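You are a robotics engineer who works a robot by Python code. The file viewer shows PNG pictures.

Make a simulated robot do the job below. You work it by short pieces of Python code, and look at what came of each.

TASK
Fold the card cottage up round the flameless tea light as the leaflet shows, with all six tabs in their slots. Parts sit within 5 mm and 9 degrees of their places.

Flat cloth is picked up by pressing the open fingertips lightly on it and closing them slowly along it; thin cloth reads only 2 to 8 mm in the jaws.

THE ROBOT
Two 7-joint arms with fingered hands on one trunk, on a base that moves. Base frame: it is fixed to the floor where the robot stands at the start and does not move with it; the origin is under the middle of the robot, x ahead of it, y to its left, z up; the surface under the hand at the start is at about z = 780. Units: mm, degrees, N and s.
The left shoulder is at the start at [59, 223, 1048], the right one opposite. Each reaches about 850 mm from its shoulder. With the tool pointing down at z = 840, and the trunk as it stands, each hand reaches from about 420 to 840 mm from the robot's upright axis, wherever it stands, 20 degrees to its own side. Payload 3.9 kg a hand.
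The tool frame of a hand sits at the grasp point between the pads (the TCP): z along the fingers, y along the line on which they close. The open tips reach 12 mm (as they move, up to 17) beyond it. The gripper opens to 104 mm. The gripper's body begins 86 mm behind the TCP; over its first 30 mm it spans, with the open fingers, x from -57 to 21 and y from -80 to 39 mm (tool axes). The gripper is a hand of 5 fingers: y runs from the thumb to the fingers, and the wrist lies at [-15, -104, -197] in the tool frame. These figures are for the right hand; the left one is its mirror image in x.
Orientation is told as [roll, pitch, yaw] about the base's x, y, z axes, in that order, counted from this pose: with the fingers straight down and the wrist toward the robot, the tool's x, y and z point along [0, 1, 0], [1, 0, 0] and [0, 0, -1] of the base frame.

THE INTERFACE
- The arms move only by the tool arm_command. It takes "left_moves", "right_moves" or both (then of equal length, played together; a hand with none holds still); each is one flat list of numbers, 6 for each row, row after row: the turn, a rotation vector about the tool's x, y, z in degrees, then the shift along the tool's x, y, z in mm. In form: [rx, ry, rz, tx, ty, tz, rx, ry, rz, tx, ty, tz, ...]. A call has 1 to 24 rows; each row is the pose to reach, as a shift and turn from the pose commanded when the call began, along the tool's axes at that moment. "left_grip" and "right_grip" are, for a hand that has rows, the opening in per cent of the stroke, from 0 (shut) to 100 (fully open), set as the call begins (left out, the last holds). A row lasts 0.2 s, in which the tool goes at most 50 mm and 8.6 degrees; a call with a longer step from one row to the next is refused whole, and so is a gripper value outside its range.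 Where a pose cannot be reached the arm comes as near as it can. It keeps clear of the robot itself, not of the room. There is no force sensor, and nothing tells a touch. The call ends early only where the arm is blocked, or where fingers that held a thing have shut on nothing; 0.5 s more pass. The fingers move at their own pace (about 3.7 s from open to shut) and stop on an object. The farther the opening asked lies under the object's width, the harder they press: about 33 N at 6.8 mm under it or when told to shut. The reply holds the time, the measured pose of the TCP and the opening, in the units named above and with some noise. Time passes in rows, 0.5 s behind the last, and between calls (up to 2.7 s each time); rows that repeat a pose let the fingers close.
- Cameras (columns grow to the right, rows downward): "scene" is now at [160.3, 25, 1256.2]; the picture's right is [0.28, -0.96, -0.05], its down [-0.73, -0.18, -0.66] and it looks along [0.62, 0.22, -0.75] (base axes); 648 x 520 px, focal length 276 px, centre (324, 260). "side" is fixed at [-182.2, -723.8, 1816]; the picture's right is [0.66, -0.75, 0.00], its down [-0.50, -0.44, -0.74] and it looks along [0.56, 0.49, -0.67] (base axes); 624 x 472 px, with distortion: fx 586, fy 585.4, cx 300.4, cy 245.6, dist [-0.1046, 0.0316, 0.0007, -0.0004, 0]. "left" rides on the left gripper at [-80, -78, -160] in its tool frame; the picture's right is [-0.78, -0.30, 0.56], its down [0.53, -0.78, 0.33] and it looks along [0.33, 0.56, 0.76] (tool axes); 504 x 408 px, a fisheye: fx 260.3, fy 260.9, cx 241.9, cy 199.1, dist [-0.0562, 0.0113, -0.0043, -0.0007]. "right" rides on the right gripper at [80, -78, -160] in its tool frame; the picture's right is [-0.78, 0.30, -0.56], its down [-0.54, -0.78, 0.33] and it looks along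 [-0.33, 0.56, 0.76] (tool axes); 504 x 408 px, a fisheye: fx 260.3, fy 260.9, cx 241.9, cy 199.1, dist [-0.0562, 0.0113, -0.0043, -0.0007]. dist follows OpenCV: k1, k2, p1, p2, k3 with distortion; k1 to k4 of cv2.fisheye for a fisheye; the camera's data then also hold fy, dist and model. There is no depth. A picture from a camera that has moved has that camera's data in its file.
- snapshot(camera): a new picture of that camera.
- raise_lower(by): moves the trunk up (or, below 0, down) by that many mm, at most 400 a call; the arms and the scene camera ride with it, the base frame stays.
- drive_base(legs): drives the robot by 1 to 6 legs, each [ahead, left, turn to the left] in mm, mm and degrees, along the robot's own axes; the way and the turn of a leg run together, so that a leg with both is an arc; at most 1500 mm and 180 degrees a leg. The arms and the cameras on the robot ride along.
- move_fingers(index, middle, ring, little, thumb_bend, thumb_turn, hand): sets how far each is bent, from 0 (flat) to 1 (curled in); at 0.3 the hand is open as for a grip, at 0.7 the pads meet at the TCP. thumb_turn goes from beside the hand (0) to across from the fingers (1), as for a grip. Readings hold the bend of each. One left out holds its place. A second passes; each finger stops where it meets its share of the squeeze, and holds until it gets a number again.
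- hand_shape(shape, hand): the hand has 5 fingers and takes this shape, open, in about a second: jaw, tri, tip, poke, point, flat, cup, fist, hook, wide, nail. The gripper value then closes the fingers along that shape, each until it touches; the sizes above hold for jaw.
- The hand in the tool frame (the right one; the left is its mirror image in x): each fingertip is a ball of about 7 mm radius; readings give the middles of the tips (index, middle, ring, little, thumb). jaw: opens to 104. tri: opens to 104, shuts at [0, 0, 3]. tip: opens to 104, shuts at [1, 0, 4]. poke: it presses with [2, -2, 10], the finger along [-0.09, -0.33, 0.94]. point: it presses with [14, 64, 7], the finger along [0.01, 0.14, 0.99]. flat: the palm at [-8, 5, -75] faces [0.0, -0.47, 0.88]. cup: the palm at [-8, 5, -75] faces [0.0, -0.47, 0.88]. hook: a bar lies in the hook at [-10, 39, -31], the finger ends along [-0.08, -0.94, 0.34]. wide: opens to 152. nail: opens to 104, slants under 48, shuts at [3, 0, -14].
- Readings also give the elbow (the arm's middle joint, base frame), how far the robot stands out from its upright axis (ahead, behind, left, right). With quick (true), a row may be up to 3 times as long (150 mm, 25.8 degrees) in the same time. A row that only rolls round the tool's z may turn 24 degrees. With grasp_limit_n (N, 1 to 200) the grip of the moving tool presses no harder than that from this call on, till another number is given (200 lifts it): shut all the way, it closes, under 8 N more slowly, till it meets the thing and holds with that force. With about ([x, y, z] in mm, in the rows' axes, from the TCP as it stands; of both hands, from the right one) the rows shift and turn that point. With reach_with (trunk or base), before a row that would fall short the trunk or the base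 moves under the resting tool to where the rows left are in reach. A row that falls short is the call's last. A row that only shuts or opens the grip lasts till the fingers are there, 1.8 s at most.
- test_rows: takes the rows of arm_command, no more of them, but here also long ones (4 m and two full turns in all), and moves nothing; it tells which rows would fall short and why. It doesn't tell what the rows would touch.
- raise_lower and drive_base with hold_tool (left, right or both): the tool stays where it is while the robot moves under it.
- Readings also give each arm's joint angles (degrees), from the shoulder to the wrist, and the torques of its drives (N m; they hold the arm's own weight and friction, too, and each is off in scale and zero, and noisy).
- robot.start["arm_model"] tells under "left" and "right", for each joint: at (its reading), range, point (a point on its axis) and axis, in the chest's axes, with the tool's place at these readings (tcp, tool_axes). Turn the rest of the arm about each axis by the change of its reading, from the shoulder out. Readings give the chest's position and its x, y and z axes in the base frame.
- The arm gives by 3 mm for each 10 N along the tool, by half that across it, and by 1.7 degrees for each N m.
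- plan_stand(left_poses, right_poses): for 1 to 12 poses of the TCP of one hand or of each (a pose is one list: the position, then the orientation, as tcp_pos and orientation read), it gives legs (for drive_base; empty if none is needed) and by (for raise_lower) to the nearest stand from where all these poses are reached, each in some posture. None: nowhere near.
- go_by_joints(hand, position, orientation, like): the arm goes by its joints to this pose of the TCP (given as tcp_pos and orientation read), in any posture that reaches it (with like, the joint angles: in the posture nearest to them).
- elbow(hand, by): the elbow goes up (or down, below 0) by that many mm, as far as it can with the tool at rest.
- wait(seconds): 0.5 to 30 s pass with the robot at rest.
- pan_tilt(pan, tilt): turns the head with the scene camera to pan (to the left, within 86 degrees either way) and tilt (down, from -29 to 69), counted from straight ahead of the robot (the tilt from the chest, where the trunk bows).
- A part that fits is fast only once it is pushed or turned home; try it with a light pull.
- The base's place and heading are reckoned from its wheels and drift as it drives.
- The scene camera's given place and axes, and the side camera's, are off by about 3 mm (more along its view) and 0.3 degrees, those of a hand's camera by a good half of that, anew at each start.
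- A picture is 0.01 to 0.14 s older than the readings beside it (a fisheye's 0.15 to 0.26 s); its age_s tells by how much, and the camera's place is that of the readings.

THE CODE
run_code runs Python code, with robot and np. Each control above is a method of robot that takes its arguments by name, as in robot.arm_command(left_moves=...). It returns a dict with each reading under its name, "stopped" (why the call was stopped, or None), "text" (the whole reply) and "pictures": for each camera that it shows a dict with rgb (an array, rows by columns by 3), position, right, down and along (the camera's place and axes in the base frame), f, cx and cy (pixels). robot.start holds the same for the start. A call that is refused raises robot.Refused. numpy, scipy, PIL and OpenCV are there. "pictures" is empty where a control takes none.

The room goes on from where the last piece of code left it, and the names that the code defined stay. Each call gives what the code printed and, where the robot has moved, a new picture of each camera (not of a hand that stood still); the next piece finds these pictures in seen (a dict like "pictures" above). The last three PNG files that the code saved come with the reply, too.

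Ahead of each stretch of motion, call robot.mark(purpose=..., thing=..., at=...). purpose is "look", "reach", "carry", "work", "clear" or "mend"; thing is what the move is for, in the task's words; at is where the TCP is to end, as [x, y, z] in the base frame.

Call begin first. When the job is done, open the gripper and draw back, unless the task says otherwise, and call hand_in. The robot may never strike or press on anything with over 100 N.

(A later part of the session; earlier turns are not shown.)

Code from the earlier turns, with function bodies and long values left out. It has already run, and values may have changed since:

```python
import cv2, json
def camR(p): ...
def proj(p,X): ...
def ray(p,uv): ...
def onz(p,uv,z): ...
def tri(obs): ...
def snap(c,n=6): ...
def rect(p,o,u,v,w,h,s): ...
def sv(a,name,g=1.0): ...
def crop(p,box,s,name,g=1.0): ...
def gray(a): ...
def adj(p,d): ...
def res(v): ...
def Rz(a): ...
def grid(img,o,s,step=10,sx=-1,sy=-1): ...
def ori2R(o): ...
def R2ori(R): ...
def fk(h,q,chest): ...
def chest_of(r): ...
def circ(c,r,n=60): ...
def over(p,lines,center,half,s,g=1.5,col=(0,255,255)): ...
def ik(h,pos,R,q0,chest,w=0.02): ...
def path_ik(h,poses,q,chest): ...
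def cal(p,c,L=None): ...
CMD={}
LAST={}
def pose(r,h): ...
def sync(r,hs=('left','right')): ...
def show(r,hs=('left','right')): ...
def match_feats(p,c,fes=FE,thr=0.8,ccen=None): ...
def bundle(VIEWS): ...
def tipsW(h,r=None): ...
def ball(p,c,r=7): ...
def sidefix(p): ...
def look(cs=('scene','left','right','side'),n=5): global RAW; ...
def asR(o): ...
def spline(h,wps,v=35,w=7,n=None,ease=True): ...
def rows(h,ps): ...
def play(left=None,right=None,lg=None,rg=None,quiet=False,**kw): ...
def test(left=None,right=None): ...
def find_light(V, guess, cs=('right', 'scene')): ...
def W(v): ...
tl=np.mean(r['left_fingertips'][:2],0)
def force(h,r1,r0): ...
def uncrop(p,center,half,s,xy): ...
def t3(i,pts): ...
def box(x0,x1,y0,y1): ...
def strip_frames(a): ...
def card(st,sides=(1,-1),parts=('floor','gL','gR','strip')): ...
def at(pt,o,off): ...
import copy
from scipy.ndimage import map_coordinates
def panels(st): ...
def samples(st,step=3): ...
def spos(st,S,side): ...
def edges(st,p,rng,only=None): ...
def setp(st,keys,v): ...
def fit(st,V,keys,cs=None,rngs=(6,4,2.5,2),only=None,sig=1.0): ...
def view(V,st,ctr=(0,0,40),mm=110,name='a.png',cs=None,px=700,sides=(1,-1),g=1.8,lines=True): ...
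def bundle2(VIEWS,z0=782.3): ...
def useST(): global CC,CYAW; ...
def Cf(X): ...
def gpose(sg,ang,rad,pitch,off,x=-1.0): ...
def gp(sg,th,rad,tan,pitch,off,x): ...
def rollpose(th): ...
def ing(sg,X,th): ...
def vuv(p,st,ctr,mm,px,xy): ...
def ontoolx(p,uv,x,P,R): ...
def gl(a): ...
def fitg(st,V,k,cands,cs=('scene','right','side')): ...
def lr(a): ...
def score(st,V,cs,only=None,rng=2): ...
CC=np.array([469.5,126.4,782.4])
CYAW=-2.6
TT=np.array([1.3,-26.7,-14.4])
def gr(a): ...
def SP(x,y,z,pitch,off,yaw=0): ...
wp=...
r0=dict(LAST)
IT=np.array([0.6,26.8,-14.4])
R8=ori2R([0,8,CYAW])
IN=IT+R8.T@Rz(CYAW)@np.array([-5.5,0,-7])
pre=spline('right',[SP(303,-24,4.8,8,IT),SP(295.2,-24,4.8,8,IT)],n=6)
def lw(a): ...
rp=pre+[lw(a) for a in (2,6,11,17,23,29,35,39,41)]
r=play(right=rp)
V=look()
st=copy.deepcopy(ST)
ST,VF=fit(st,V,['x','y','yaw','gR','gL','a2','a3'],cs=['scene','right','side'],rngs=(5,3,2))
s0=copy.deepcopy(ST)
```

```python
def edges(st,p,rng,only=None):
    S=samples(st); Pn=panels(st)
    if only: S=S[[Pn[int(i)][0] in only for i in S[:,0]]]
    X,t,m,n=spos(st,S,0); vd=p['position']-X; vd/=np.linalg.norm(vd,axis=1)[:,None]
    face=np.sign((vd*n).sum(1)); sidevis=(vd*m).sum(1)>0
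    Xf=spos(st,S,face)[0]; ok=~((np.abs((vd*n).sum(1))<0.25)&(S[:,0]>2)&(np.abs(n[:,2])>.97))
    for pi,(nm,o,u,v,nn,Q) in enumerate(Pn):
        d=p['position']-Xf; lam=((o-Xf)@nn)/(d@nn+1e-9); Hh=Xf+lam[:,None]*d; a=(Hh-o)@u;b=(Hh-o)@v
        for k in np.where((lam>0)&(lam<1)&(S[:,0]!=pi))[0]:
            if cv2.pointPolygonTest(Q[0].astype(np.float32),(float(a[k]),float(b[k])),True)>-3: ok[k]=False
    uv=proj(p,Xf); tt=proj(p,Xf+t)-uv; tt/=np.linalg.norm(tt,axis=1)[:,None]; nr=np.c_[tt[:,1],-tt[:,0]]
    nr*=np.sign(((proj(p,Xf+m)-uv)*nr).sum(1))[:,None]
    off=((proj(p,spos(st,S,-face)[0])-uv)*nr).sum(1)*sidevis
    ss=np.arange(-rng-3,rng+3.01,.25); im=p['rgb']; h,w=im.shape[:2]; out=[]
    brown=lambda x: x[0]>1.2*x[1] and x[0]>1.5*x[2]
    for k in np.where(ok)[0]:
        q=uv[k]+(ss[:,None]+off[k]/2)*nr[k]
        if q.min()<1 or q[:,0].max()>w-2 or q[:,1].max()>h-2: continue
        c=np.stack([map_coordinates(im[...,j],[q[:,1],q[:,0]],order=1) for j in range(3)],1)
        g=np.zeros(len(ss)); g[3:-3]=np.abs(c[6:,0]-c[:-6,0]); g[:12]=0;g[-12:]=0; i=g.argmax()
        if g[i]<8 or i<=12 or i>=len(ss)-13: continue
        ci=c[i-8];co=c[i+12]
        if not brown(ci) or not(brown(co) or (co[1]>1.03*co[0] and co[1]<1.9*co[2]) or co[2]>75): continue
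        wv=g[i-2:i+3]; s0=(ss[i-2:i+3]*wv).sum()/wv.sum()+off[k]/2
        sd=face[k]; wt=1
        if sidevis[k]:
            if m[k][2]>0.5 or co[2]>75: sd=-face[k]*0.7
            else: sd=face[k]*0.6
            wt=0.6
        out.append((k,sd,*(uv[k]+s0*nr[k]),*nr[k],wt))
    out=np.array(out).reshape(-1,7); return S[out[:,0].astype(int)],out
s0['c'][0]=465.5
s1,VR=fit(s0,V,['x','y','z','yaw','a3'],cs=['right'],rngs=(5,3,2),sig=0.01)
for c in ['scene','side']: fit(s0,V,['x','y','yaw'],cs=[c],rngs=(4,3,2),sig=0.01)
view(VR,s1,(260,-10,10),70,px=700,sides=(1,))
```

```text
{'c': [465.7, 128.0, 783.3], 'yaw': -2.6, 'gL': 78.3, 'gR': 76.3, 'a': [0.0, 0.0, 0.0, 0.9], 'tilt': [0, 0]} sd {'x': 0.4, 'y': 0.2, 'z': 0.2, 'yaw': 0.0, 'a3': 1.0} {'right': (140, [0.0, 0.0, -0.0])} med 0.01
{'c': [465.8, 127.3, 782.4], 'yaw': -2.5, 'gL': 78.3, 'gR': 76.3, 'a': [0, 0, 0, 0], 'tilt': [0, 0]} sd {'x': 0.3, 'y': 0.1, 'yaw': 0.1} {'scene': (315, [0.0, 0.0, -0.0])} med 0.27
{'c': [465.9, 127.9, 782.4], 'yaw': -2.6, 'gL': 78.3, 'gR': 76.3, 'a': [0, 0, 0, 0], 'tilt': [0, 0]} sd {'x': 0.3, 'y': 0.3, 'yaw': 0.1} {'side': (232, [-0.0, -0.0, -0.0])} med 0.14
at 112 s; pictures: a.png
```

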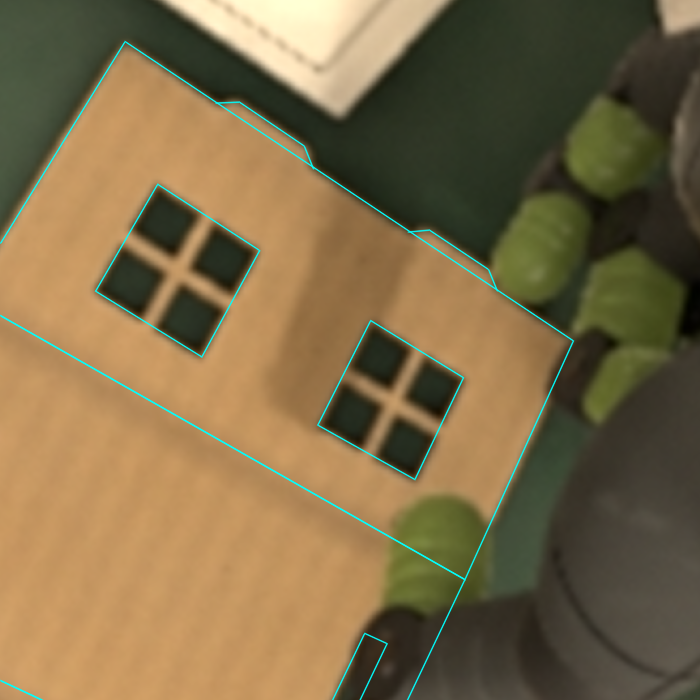

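```python
ST=copy.deepcopy(s0); ST['c'][:2]=[465.8,127.7]; ST['yaw']=-2.55; useST()
print(Cf(tipsW('left')).round(1),LAST['left_fingertips'][:2], Cf(CMD['left'][0]+CMD['left'][1]@tl))
view(V,ST,(-30,0,10),45,px=600,lines=False,cs=['scene','side','left'],g=2.4)
```

```text
[[ -45.4  -12.9    6.5]
 [ -36.4    3.5    8.1]
 [-113.5   47.6   17.1]
 [-115.    59.9   22. ]
 [-130.6   27.4  -60.2]] [[-9.1, 55.1, 3.8], [9.4, 58.5, 4.3]] [-39.06623042  -3.81347453  -1.1       ]
at 112 s; pictures: a.png
```

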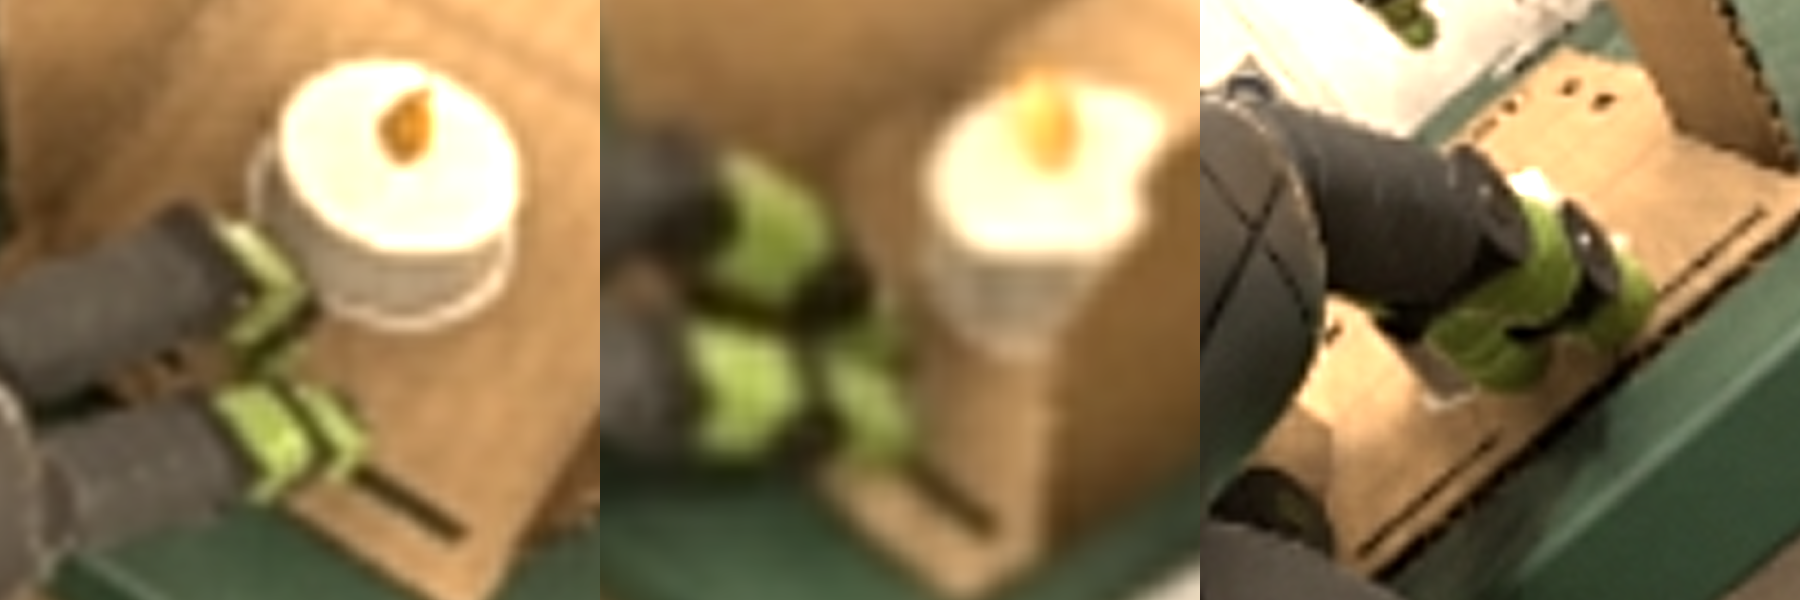

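```python
pre=spline('right',[SP(300,-24,28,9,IT),SP(305,-24,8,8,IT),SP(302,-24,4.3,8,IT),SP(295.6,-24,4.3,8,IT)],n=10)
def lw(a):
    t=np.radians(a); rad=np.interp(a,[0,20,60],[57.8,55.6,53.5])
    return SP(232.3+rad*np.cos(t),-24,-2.7+rad*np.sin(t),8+a*0.15,IN)
rp=pre+[lw(a) for a in (2,5,9,13,17,20)]
robot.mark(purpose='mend',thing='front wall at the end of the card strip',at=list(rp[-1][0]))
r=play(right=rp); print(force('right',r,r0),Cf(tipsW('right')[0]).round(1),Cf(tipsW('left')[:2]).round(1))
V=look(); st=copy.deepcopy(ST); st['c'][0]-=3; st['a']=[0,0,0,18]
view(V,st,(190,-10,20),130,px=700,sides=(1,)); view(V,st,(285,-24,20),40,px=700,lines=False,cs=['right'],name='b.png')
```

```text
t 115.5 stopped None
right [729.6, 91.2, 797.0] [-0.2, 11.0, -2.5] open 42.6 q [87.6, 18.9, -68.9, 51.4, 48.8, -80.5, 55.0] 
   tips [[0.4, 29.4, -14.2], [-8.6, -3.7, -47.5], [-24.7, -7.6, -54.1], [-36.7, -8.5, -61.2], [1.2, -27.7, -14.7]] bend [0.62, 0.93, 0.95, 0.96, 0.43, 1.0] 
   tau [17.93, -0.87, 2.69, 3.95, 0.98, -0.68, -0.04] cmd [725.8  91.5 796.4]
[-8.8 -0.  -0.1] [296.7 -24.2  22.9] [[-46.  -12.6   6.6]
 [-36.8   2.9   8.8]]
at 115 s; pictures: scene, right, side, a.png, b.png
```

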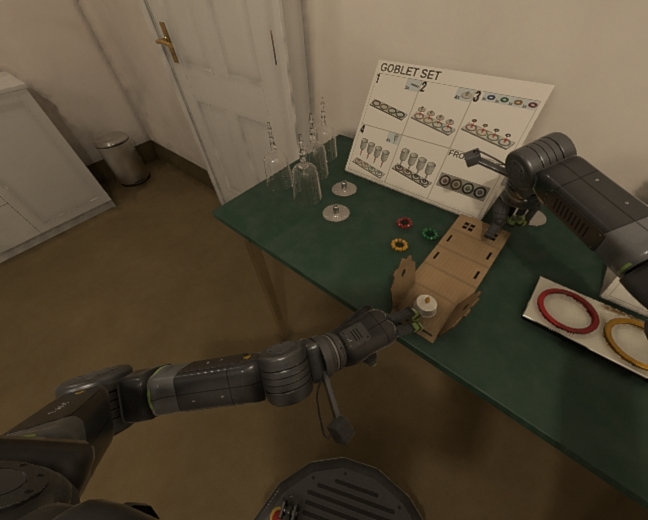

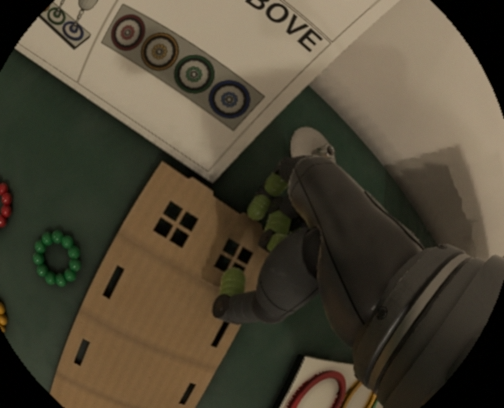

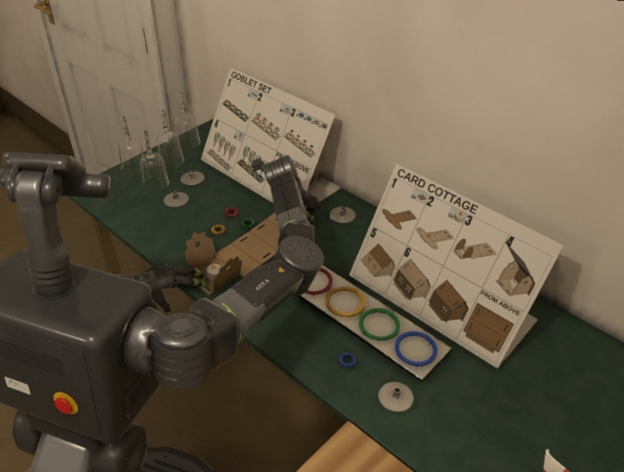

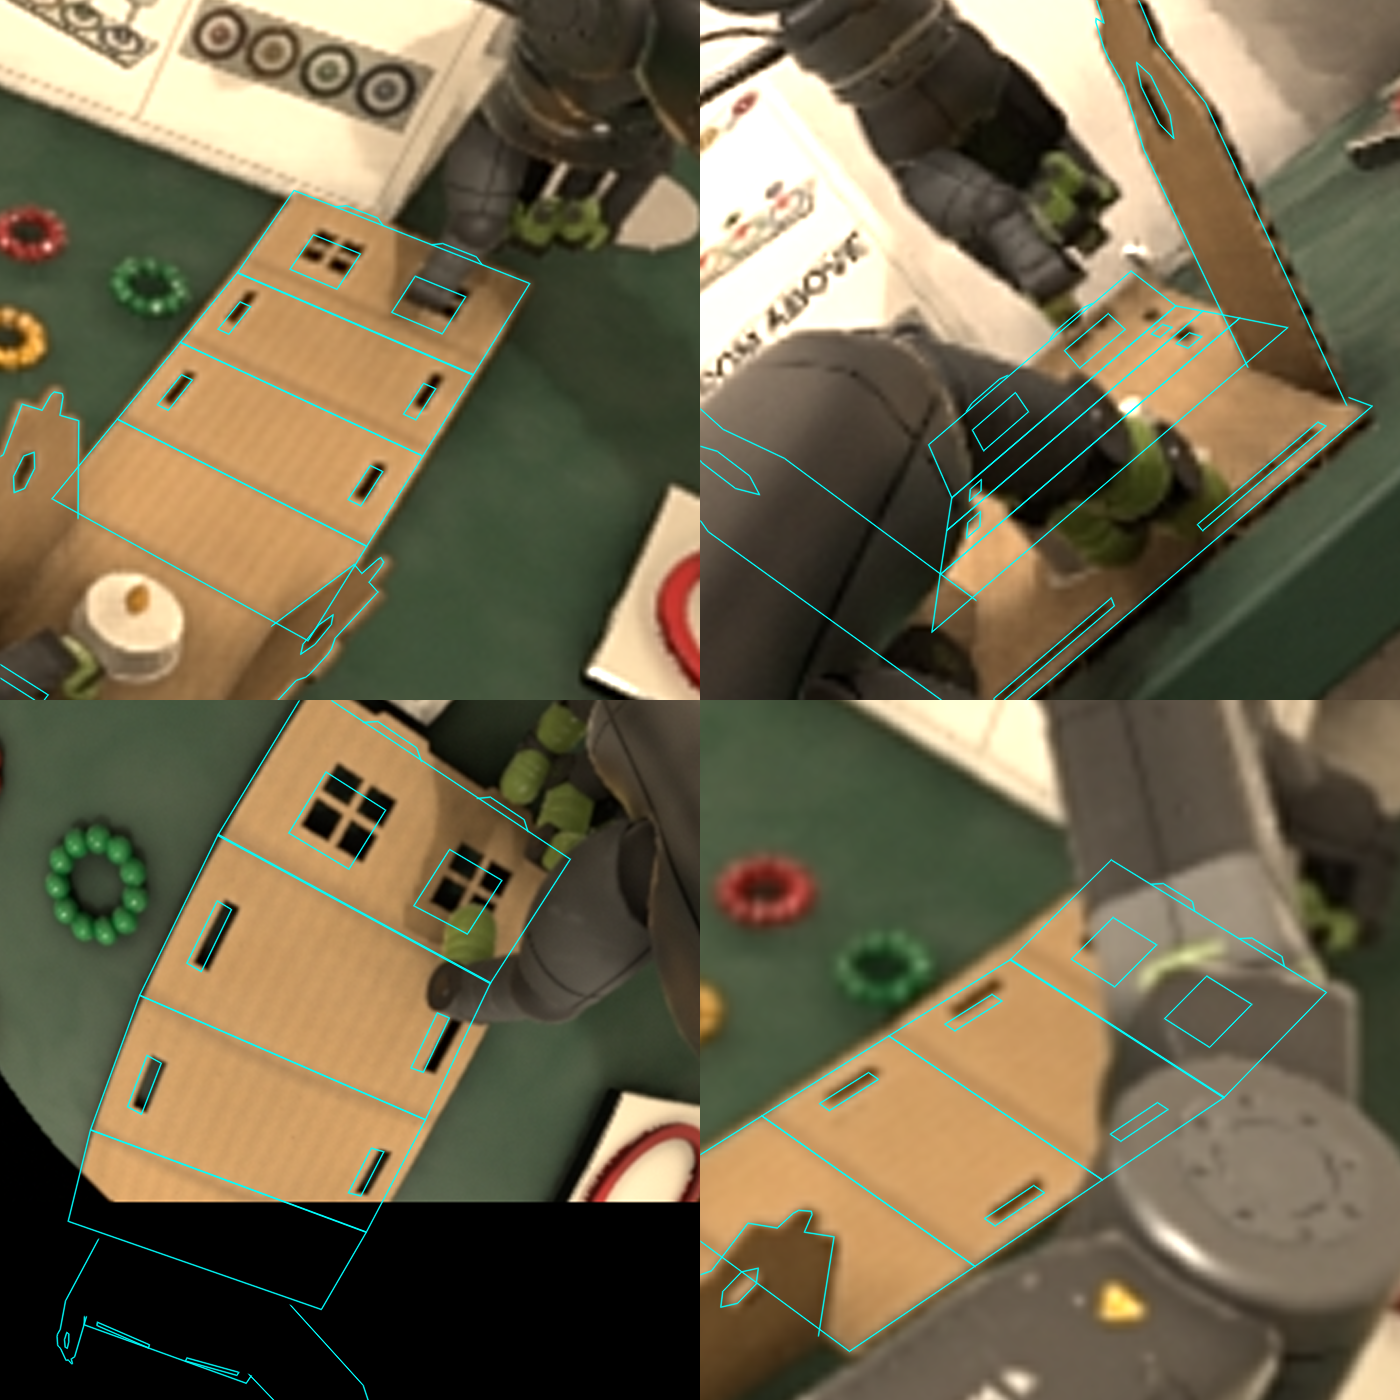

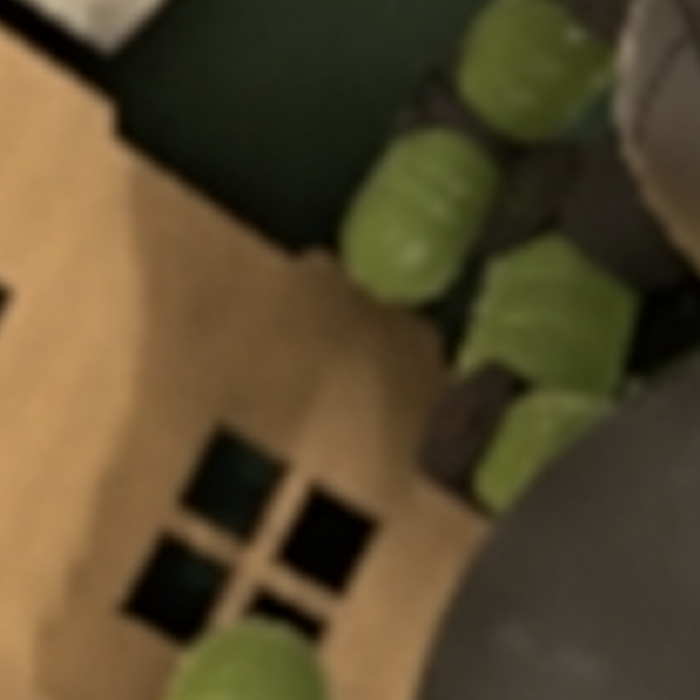

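```python
V=look(); st=copy.deepcopy(ST); st['c'][0]-=1; st['a']=[0,2,4,3]
s1,VF=fit(st,V,['x','y','yaw','a0','a1','a2','a3'],cs=['scene','right','side'],rngs=(5,3,2,2),sig=0.7); VF['left']=V['left']
view(VF,s1,(190,-10,20),130,px=700,sides=(1,))
print([np.round(o+d*l,1) for (o,d,n),l in zip(strip_frames(s1['a']),[60,63.6,63.6,61.3])])
```

```text
{'c': [463.9, 127.1, 782.4], 'yaw': -2.8, 'gL': 78.3, 'gR': 76.3, 'a': [1.8, 0.8, 2.8, 0.2], 'tilt': [0, 0]} sd {'x': 1.0, 'y': 0.6, 'yaw': 0.1, 'a0': 0.6, 'a1': 1.2, 'a2': 1.2, 'a3': 1.4} {'scene': (313, [0.8, -0.2, -0.9]), 'right': (102, [-1.2, 0.2, -0.0]), 'side': (234, [0.1, -0.0, -0.0])} med 0.19
[array([105. ,   0. ,   0.7]), array([168.5,   0. ,   3.6]), array([231.9,   0. ,   9.6]), array([292.9,   0. ,  15.6])]
at 115 s; pictures: a.png
```

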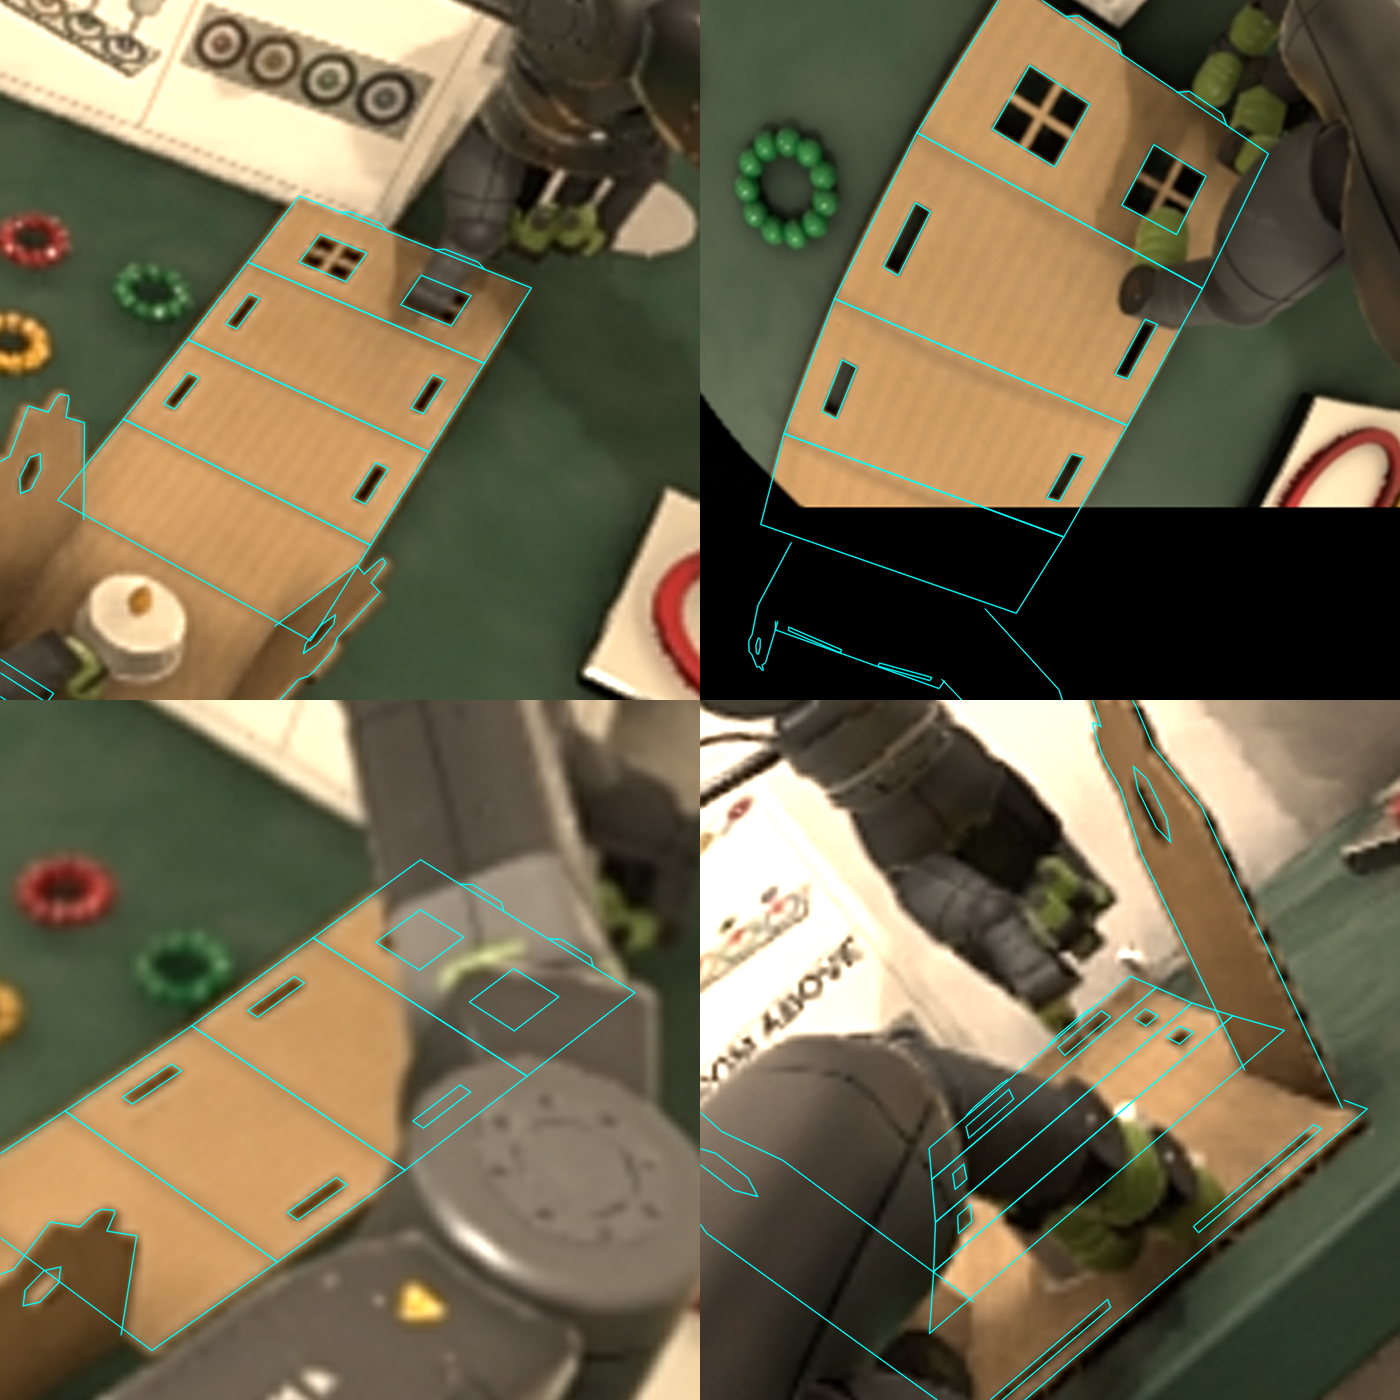

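```python
from scipy.optimize import minimize
LL=np.array([60,63.64,63.64,61.3])
def chain(a):
    t=np.radians(np.cumsum(a)); return np.vstack([[45,-1.2],[45,-1.2]+np.cumsum(np.c_[LL*np.cos(t),LL*np.sin(t)],0)])
def eq(tot,phi):
    f=np.array([-np.cos(np.radians(phi)),-np.sin(np.radians(phi))]); a=np.array([.3,.3,.25,.15])*tot
    for _ in range(400):
        P=chain(a); d=P[-1]-P[:4]; M=np.maximum(d[:,0]*f[1]-d[:,1]*f[0],0); n=M/M.sum()*tot
        if n[0]>90: n=np.r_[90,M[1:]/M[1:].sum()*(tot-90)]
        a=.9*a+.1*n
    return a
for tot,phi in [(6,3),(15,8),(30,16),(50,25),(70,32),(90,35),(110,33),(130,28),(150,22),(165,22),(180,30)]:
    a=eq(tot,phi); P=chain(a); print(tot,phi,a.round(),P[1:].round().tolist(),'chord',np.linalg.norm(P[-1]-P[0]).round(1))
```

```text
6 3 [1. 2. 2. 1.] [[105.0, 0.0], [169.0, 3.0], [232.0, 9.0], [293.0, 15.0]] chord 248.5
15 8 [0. 0. 7. 8.] [[105.0, -1.0], [169.0, -1.0], [232.0, 6.0], [291.0, 22.0]] chord 247.2
30 16 [ 0.  0. 13. 17.] [[105.0, -1.0], [169.0, -1.0], [231.0, 13.0], [284.0, 44.0]] chord 242.9
50 25 [10. 16. 15.  9.] [[104.0, 9.0], [161.0, 37.0], [210.0, 78.0], [249.0, 125.0]] chord 240.1
70 32 [18. 22. 20. 11.] [[102.0, 17.0], [151.0, 57.0], [184.0, 112.0], [205.0, 169.0]] chord 234.0
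90 35 [26. 28. 23. 12.] [[99.0, 25.0], [136.0, 77.0], [150.0, 139.0], [150.0, 200.0]] chord 227.1
110 33 [35. 35. 26. 13.] [[94.0, 34.0], [115.0, 94.0], [108.0, 157.0], [87.0, 214.0]] chord 219.6
130 28 [46. 42. 29. 14.] [[87.0, 42.0], [90.0, 105.0], [62.0, 163.0], [23.0, 209.0]] chord 211.9
150 22 [58. 48. 30. 14.] [[77.0, 50.0], [59.0, 111.0], [13.0, 155.0], [-40.0, 185.0]] chord 205.2
165 22 [68. 53. 31. 13.] [[67.0, 55.0], [34.0, 109.0], [-22.0, 139.0], [-81.0, 155.0]] chord 200.8
180 30 [77. 58. 32. 13.] [[59.0, 57.0], [14.0, 102.0], [-48.0, 117.0], [-110.0, 117.0]] chord 194.5
at 115 s; pictures: none, as the robot has not moved
```

```python
ST=s1; useST()
wp=[SP(279,-24,60,12,IN),SP(249,-24,122,12,IN),SP(205,-24,167,10,IN),SP(150,-24,198,4,IN)]
rp=spline('right',wp,n=16); test(right=rp)
robot.mark(purpose='work',thing='back wall and roof of the card cottage',at=list(wp[-1][0]))
r=play(right=rp); print(force('right',r,r0),Cf(tipsW('right')[0]).round(1),Cf(tipsW('left')[:2]).round(1))
V=look(); st=copy.deepcopy(ST); st['a']=[26,28,24,13]
view(V,st,(80,-10,90),150,px=700,sides=(1,))
```

```text
every row is in reach
right fingertips at the last pose, as now bent (base frame): [[620.0, 96.0, 987.0], [589.0, 88.0, 1023.0], [586.0, 72.0, 1031.0], [584.0, 60.0, 1037.0], [563.0, 99.0, 992.0]]
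t 119.2 stopped None
right [590.0, 98.6, 974.8] [0.2, 4.1, -2.7] open 40.7 q [106.1, 28.6, -74.8, 91.6, 62.1, -104.8, 80.1] 
   tips [[1.4, 26.7, -13.7], [-8.6, -3.7, -47.5], [-24.7, -7.6, -54.1], [-36.7, -8.5, -61.2], [1.2, -27.7, -14.7]] bend [0.65, 0.93, 0.95, 0.96, 0.43, 1.0] 
   tau [16.9, 0.23, 4.76, 0.06, -0.52, -0.03, 0.03] cmd [589.9  96.4 975.3]
[ 1.2 -0.8 -3.1] [154.9 -21.  204.2] [[-44.6 -11.9   4.7]
 [-35.1   3.1   7.2]]
at 119 s; pictures: scene, right, side, a.png
```

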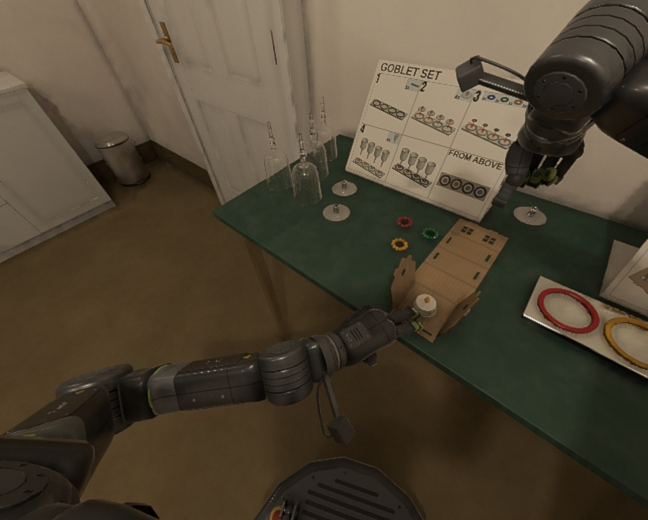

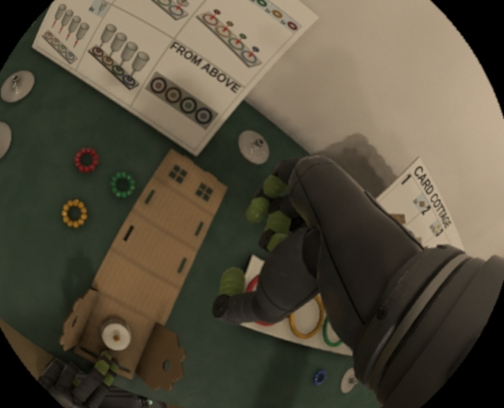

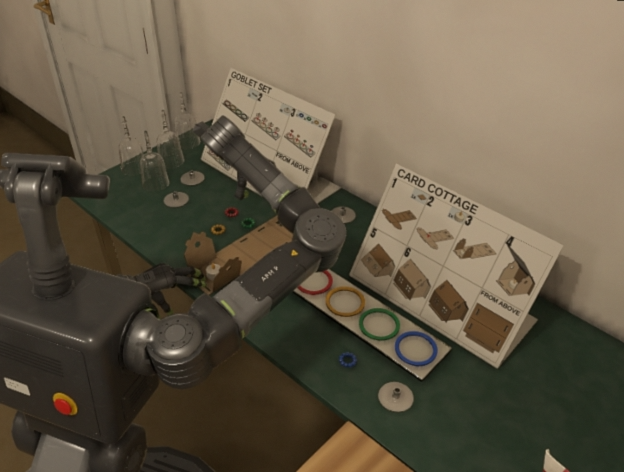

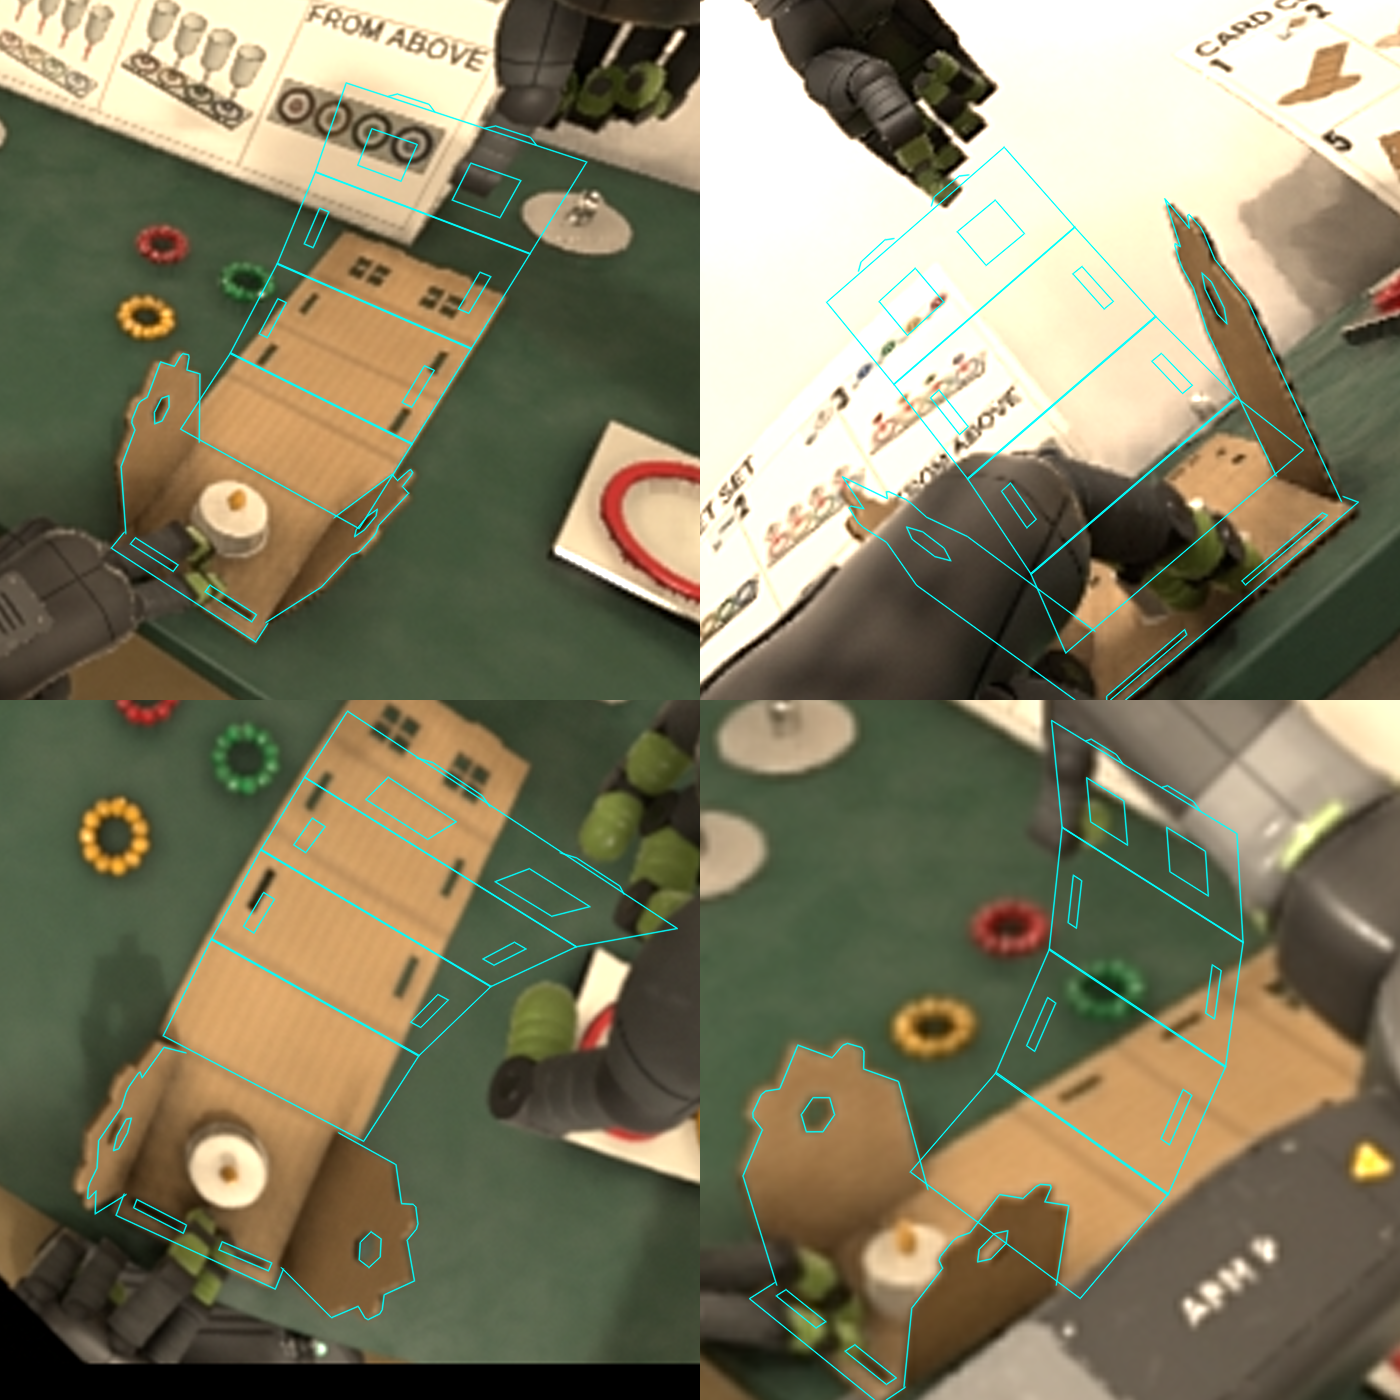

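```python
st=copy.deepcopy(ST); st['a']=[0,0,1,1]
s1,VF=fit(st,V,['x','y','yaw','a1','a2','a3','gL','gR'],cs=['scene','right','side'],rngs=(4,3,2,2),sig=0.7); VF['left']=V['left']
s0=copy.deepcopy(s1); s0['a']=[0,0,0,0]
view(VF,s0,(230,-20,0),75,px=700,sides=(1,))
print(chain(s1['a']).round(1))
```

```text
{'c': [463.1, 128.2, 782.4], 'yaw': -3.0, 'gL': 78.0, 'gR': 76.4, 'a': [0.0, 0.4, -0.4, -0.6], 'tilt': [0, 0]} sd {'x': 0.8, 'y': 1.1, 'yaw': 0.1, 'a1': 0.6, 'a2': 1.2, 'a3': 1.4, 'gL': 0.2, 'gR': 0.2} {'scene': (315, [0.5, 0.8, -0.9]), 'right': (326, [-0.6, -1.7, -0.2]), 'side': (228, [0.0, 0.1, 0.1])} med 0.19
[[ 45.   -1.2]
 [105.   -1.2]
 [168.6  -0.7]
 [232.3  -0.7]
 [293.6  -1.3]]
at 119 s; pictures: a.png
```

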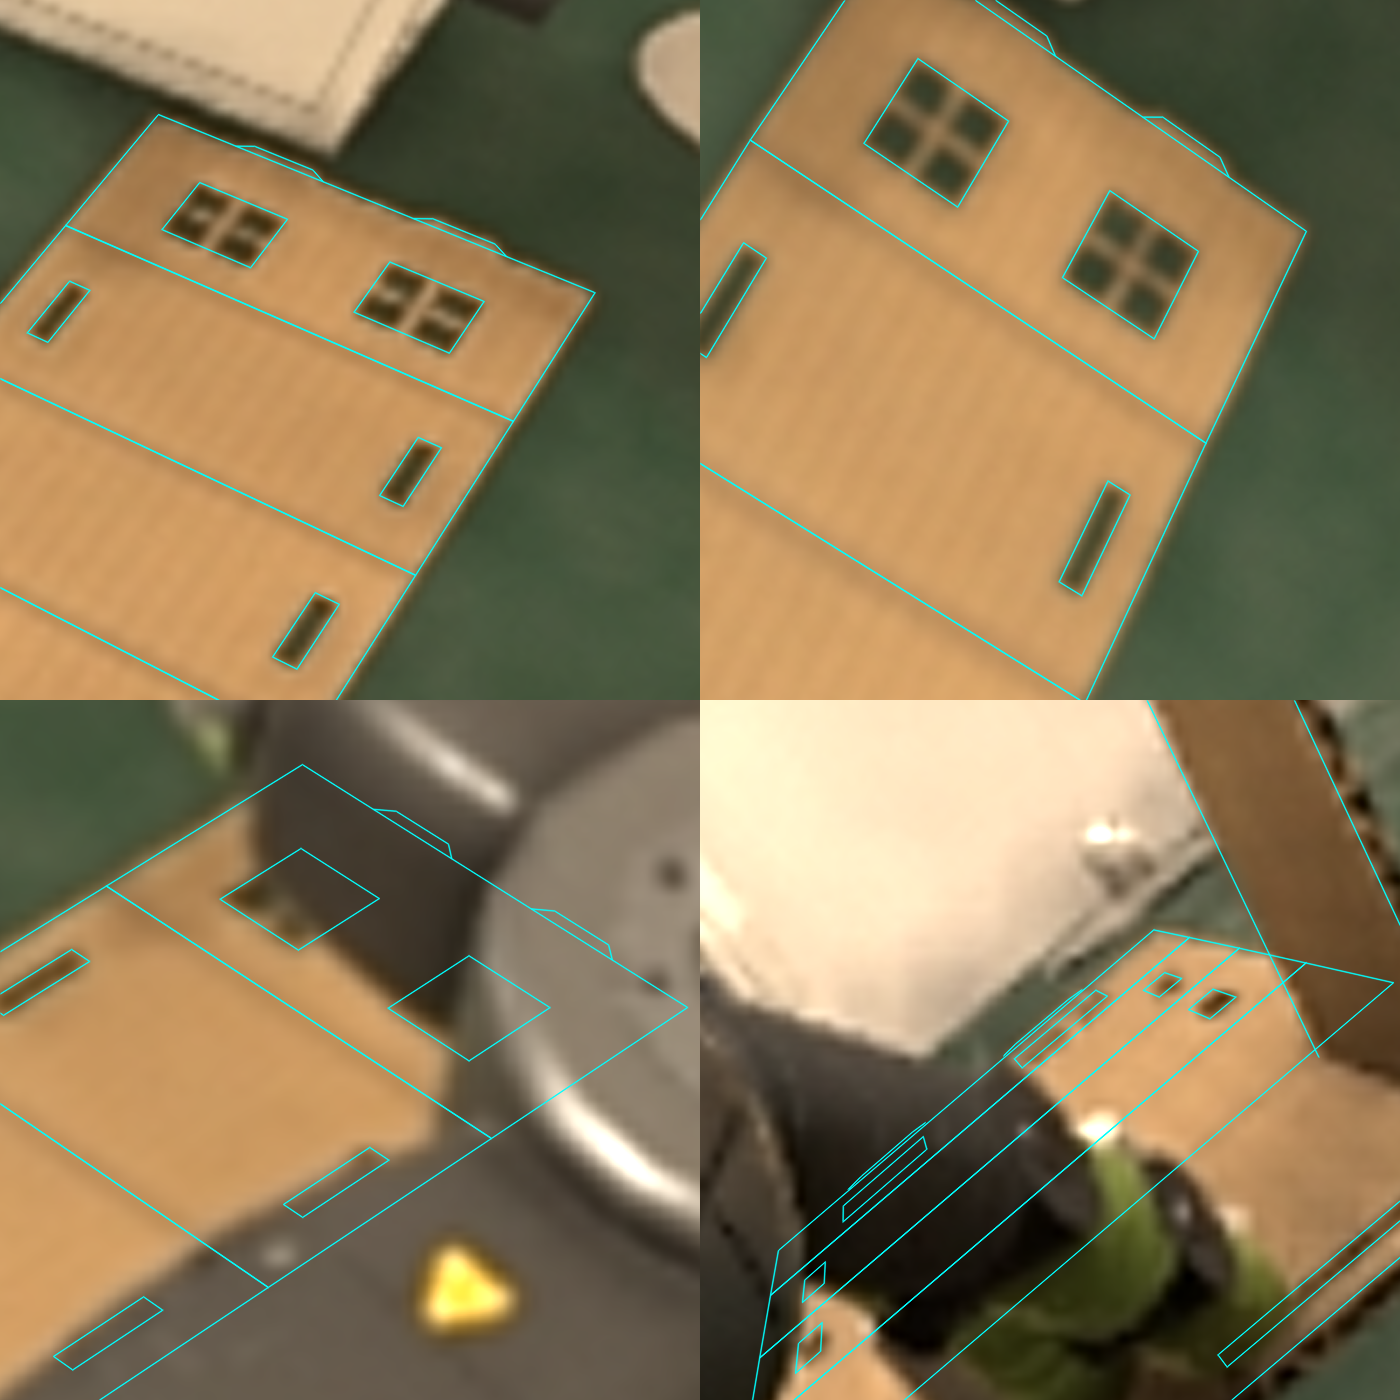

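```python
ST=s0; ST['c'][:2]=[463.3,127.8]; useST()
def ls(a,rad=245.3):
    t=np.radians(a); return SP(45+rad*np.cos(t),-24,-2.5+rad*np.sin(t),8+min(a,20)*0.25,IN)
pre=spline('right',[SP(285,-24,70,8,IT),SP(304,-24,14,8,IT),SP(303,-24,4.5,8,IT)],n=14)+[SP(x,-24,4.5,8,IT) for x in (300,297.5,295.8)]
rp=pre+[ls(a) for a in (0.7,2,4,6.2,8.4,10,11)]
robot.mark(purpose='mend',thing='back wall and roof of the card cottage',at=list(rp[-1][0]))
r=play(right=rp)
def chk(st,keys=('x','y','yaw','a0','a1','a2','a3'),ctr=(170,-10,40),mm=140,rngs=(5,3,2,2),cs=('scene','right','side')):
    global V,VF
    V=look(); s1,VF=fit(st,V,list(keys),cs=list(cs),rngs=rngs,sig=0.7)
    for c in V: VF.setdefault(c,V[c])
    view(VF,s1,ctr,mm,px=700,sides=(1,)); P=chain(s1['a']); tip=(tipsW('right')[0]-s1['c'])@Rz(s1['yaw'])
    print('end',P[-1].round(1),'chord',np.linalg.norm(P[-1]-P[0]).round(1),'tip',tip.round(1),'cmd',((CMD['right'][0]+CMD['right'][1]@IT-s1['c'])@Rz(s1['yaw'])).round(1),'F',force('right',LAST,r0)); return s1
st=copy.deepcopy(ST); st['a']=[7,3,3,1]; s1=chk(st)
```

```text
t 124.3 stopped None
right [725.2, 87.7, 825.7] [-0.1, 10.4, -3.3] open 41.1 q [93.8, 21.4, -78.7, 54.4, 57.4, -80.1, 59.0] 
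   tips [[1.3, 26.7, -14.9], [-8.6, -3.7, -47.5], [-24.7, -7.6, -54.1], [-36.7, -8.5, -61.2], [1.2, -27.7, -14.7]] bend [0.66, 0.93, 0.95, 0.96, 0.43, 1.0] 
   tau [18.47, 0.17, 3.7, 3.07, 0.42, -0.44, 0.02] cmd [724.3  89.7 824.3]
{'c': [462.4, 127.4, 782.4], 'yaw': -3.3, 'gL': 78.0, 'gR': 76.4, 'a': [4.4, 2.5, 8.0, 1.6], 'tilt': [0, 0]} sd {'x': 0.6, 'y': 0.6, 'yaw': 0.1, 'a0': 0.7, 'a1': 1.1, 'a2': 1.2, 'a3': 1.6} {'scene': (321, [-0.0, 0.1, -0.6]), 'right': (119, [0.0, -0.2, -1.6]), 'side': (225, [-0.0, 0.1, 0.0])} med 0.14
end [288.3  44.9] chord 247.6 tip [293.6 -23.4  53.1] cmd [292.6 -22.   51. ] F [-6.  -0.8  0.1]
at 124 s; pictures: scene, right, side, a.png
```

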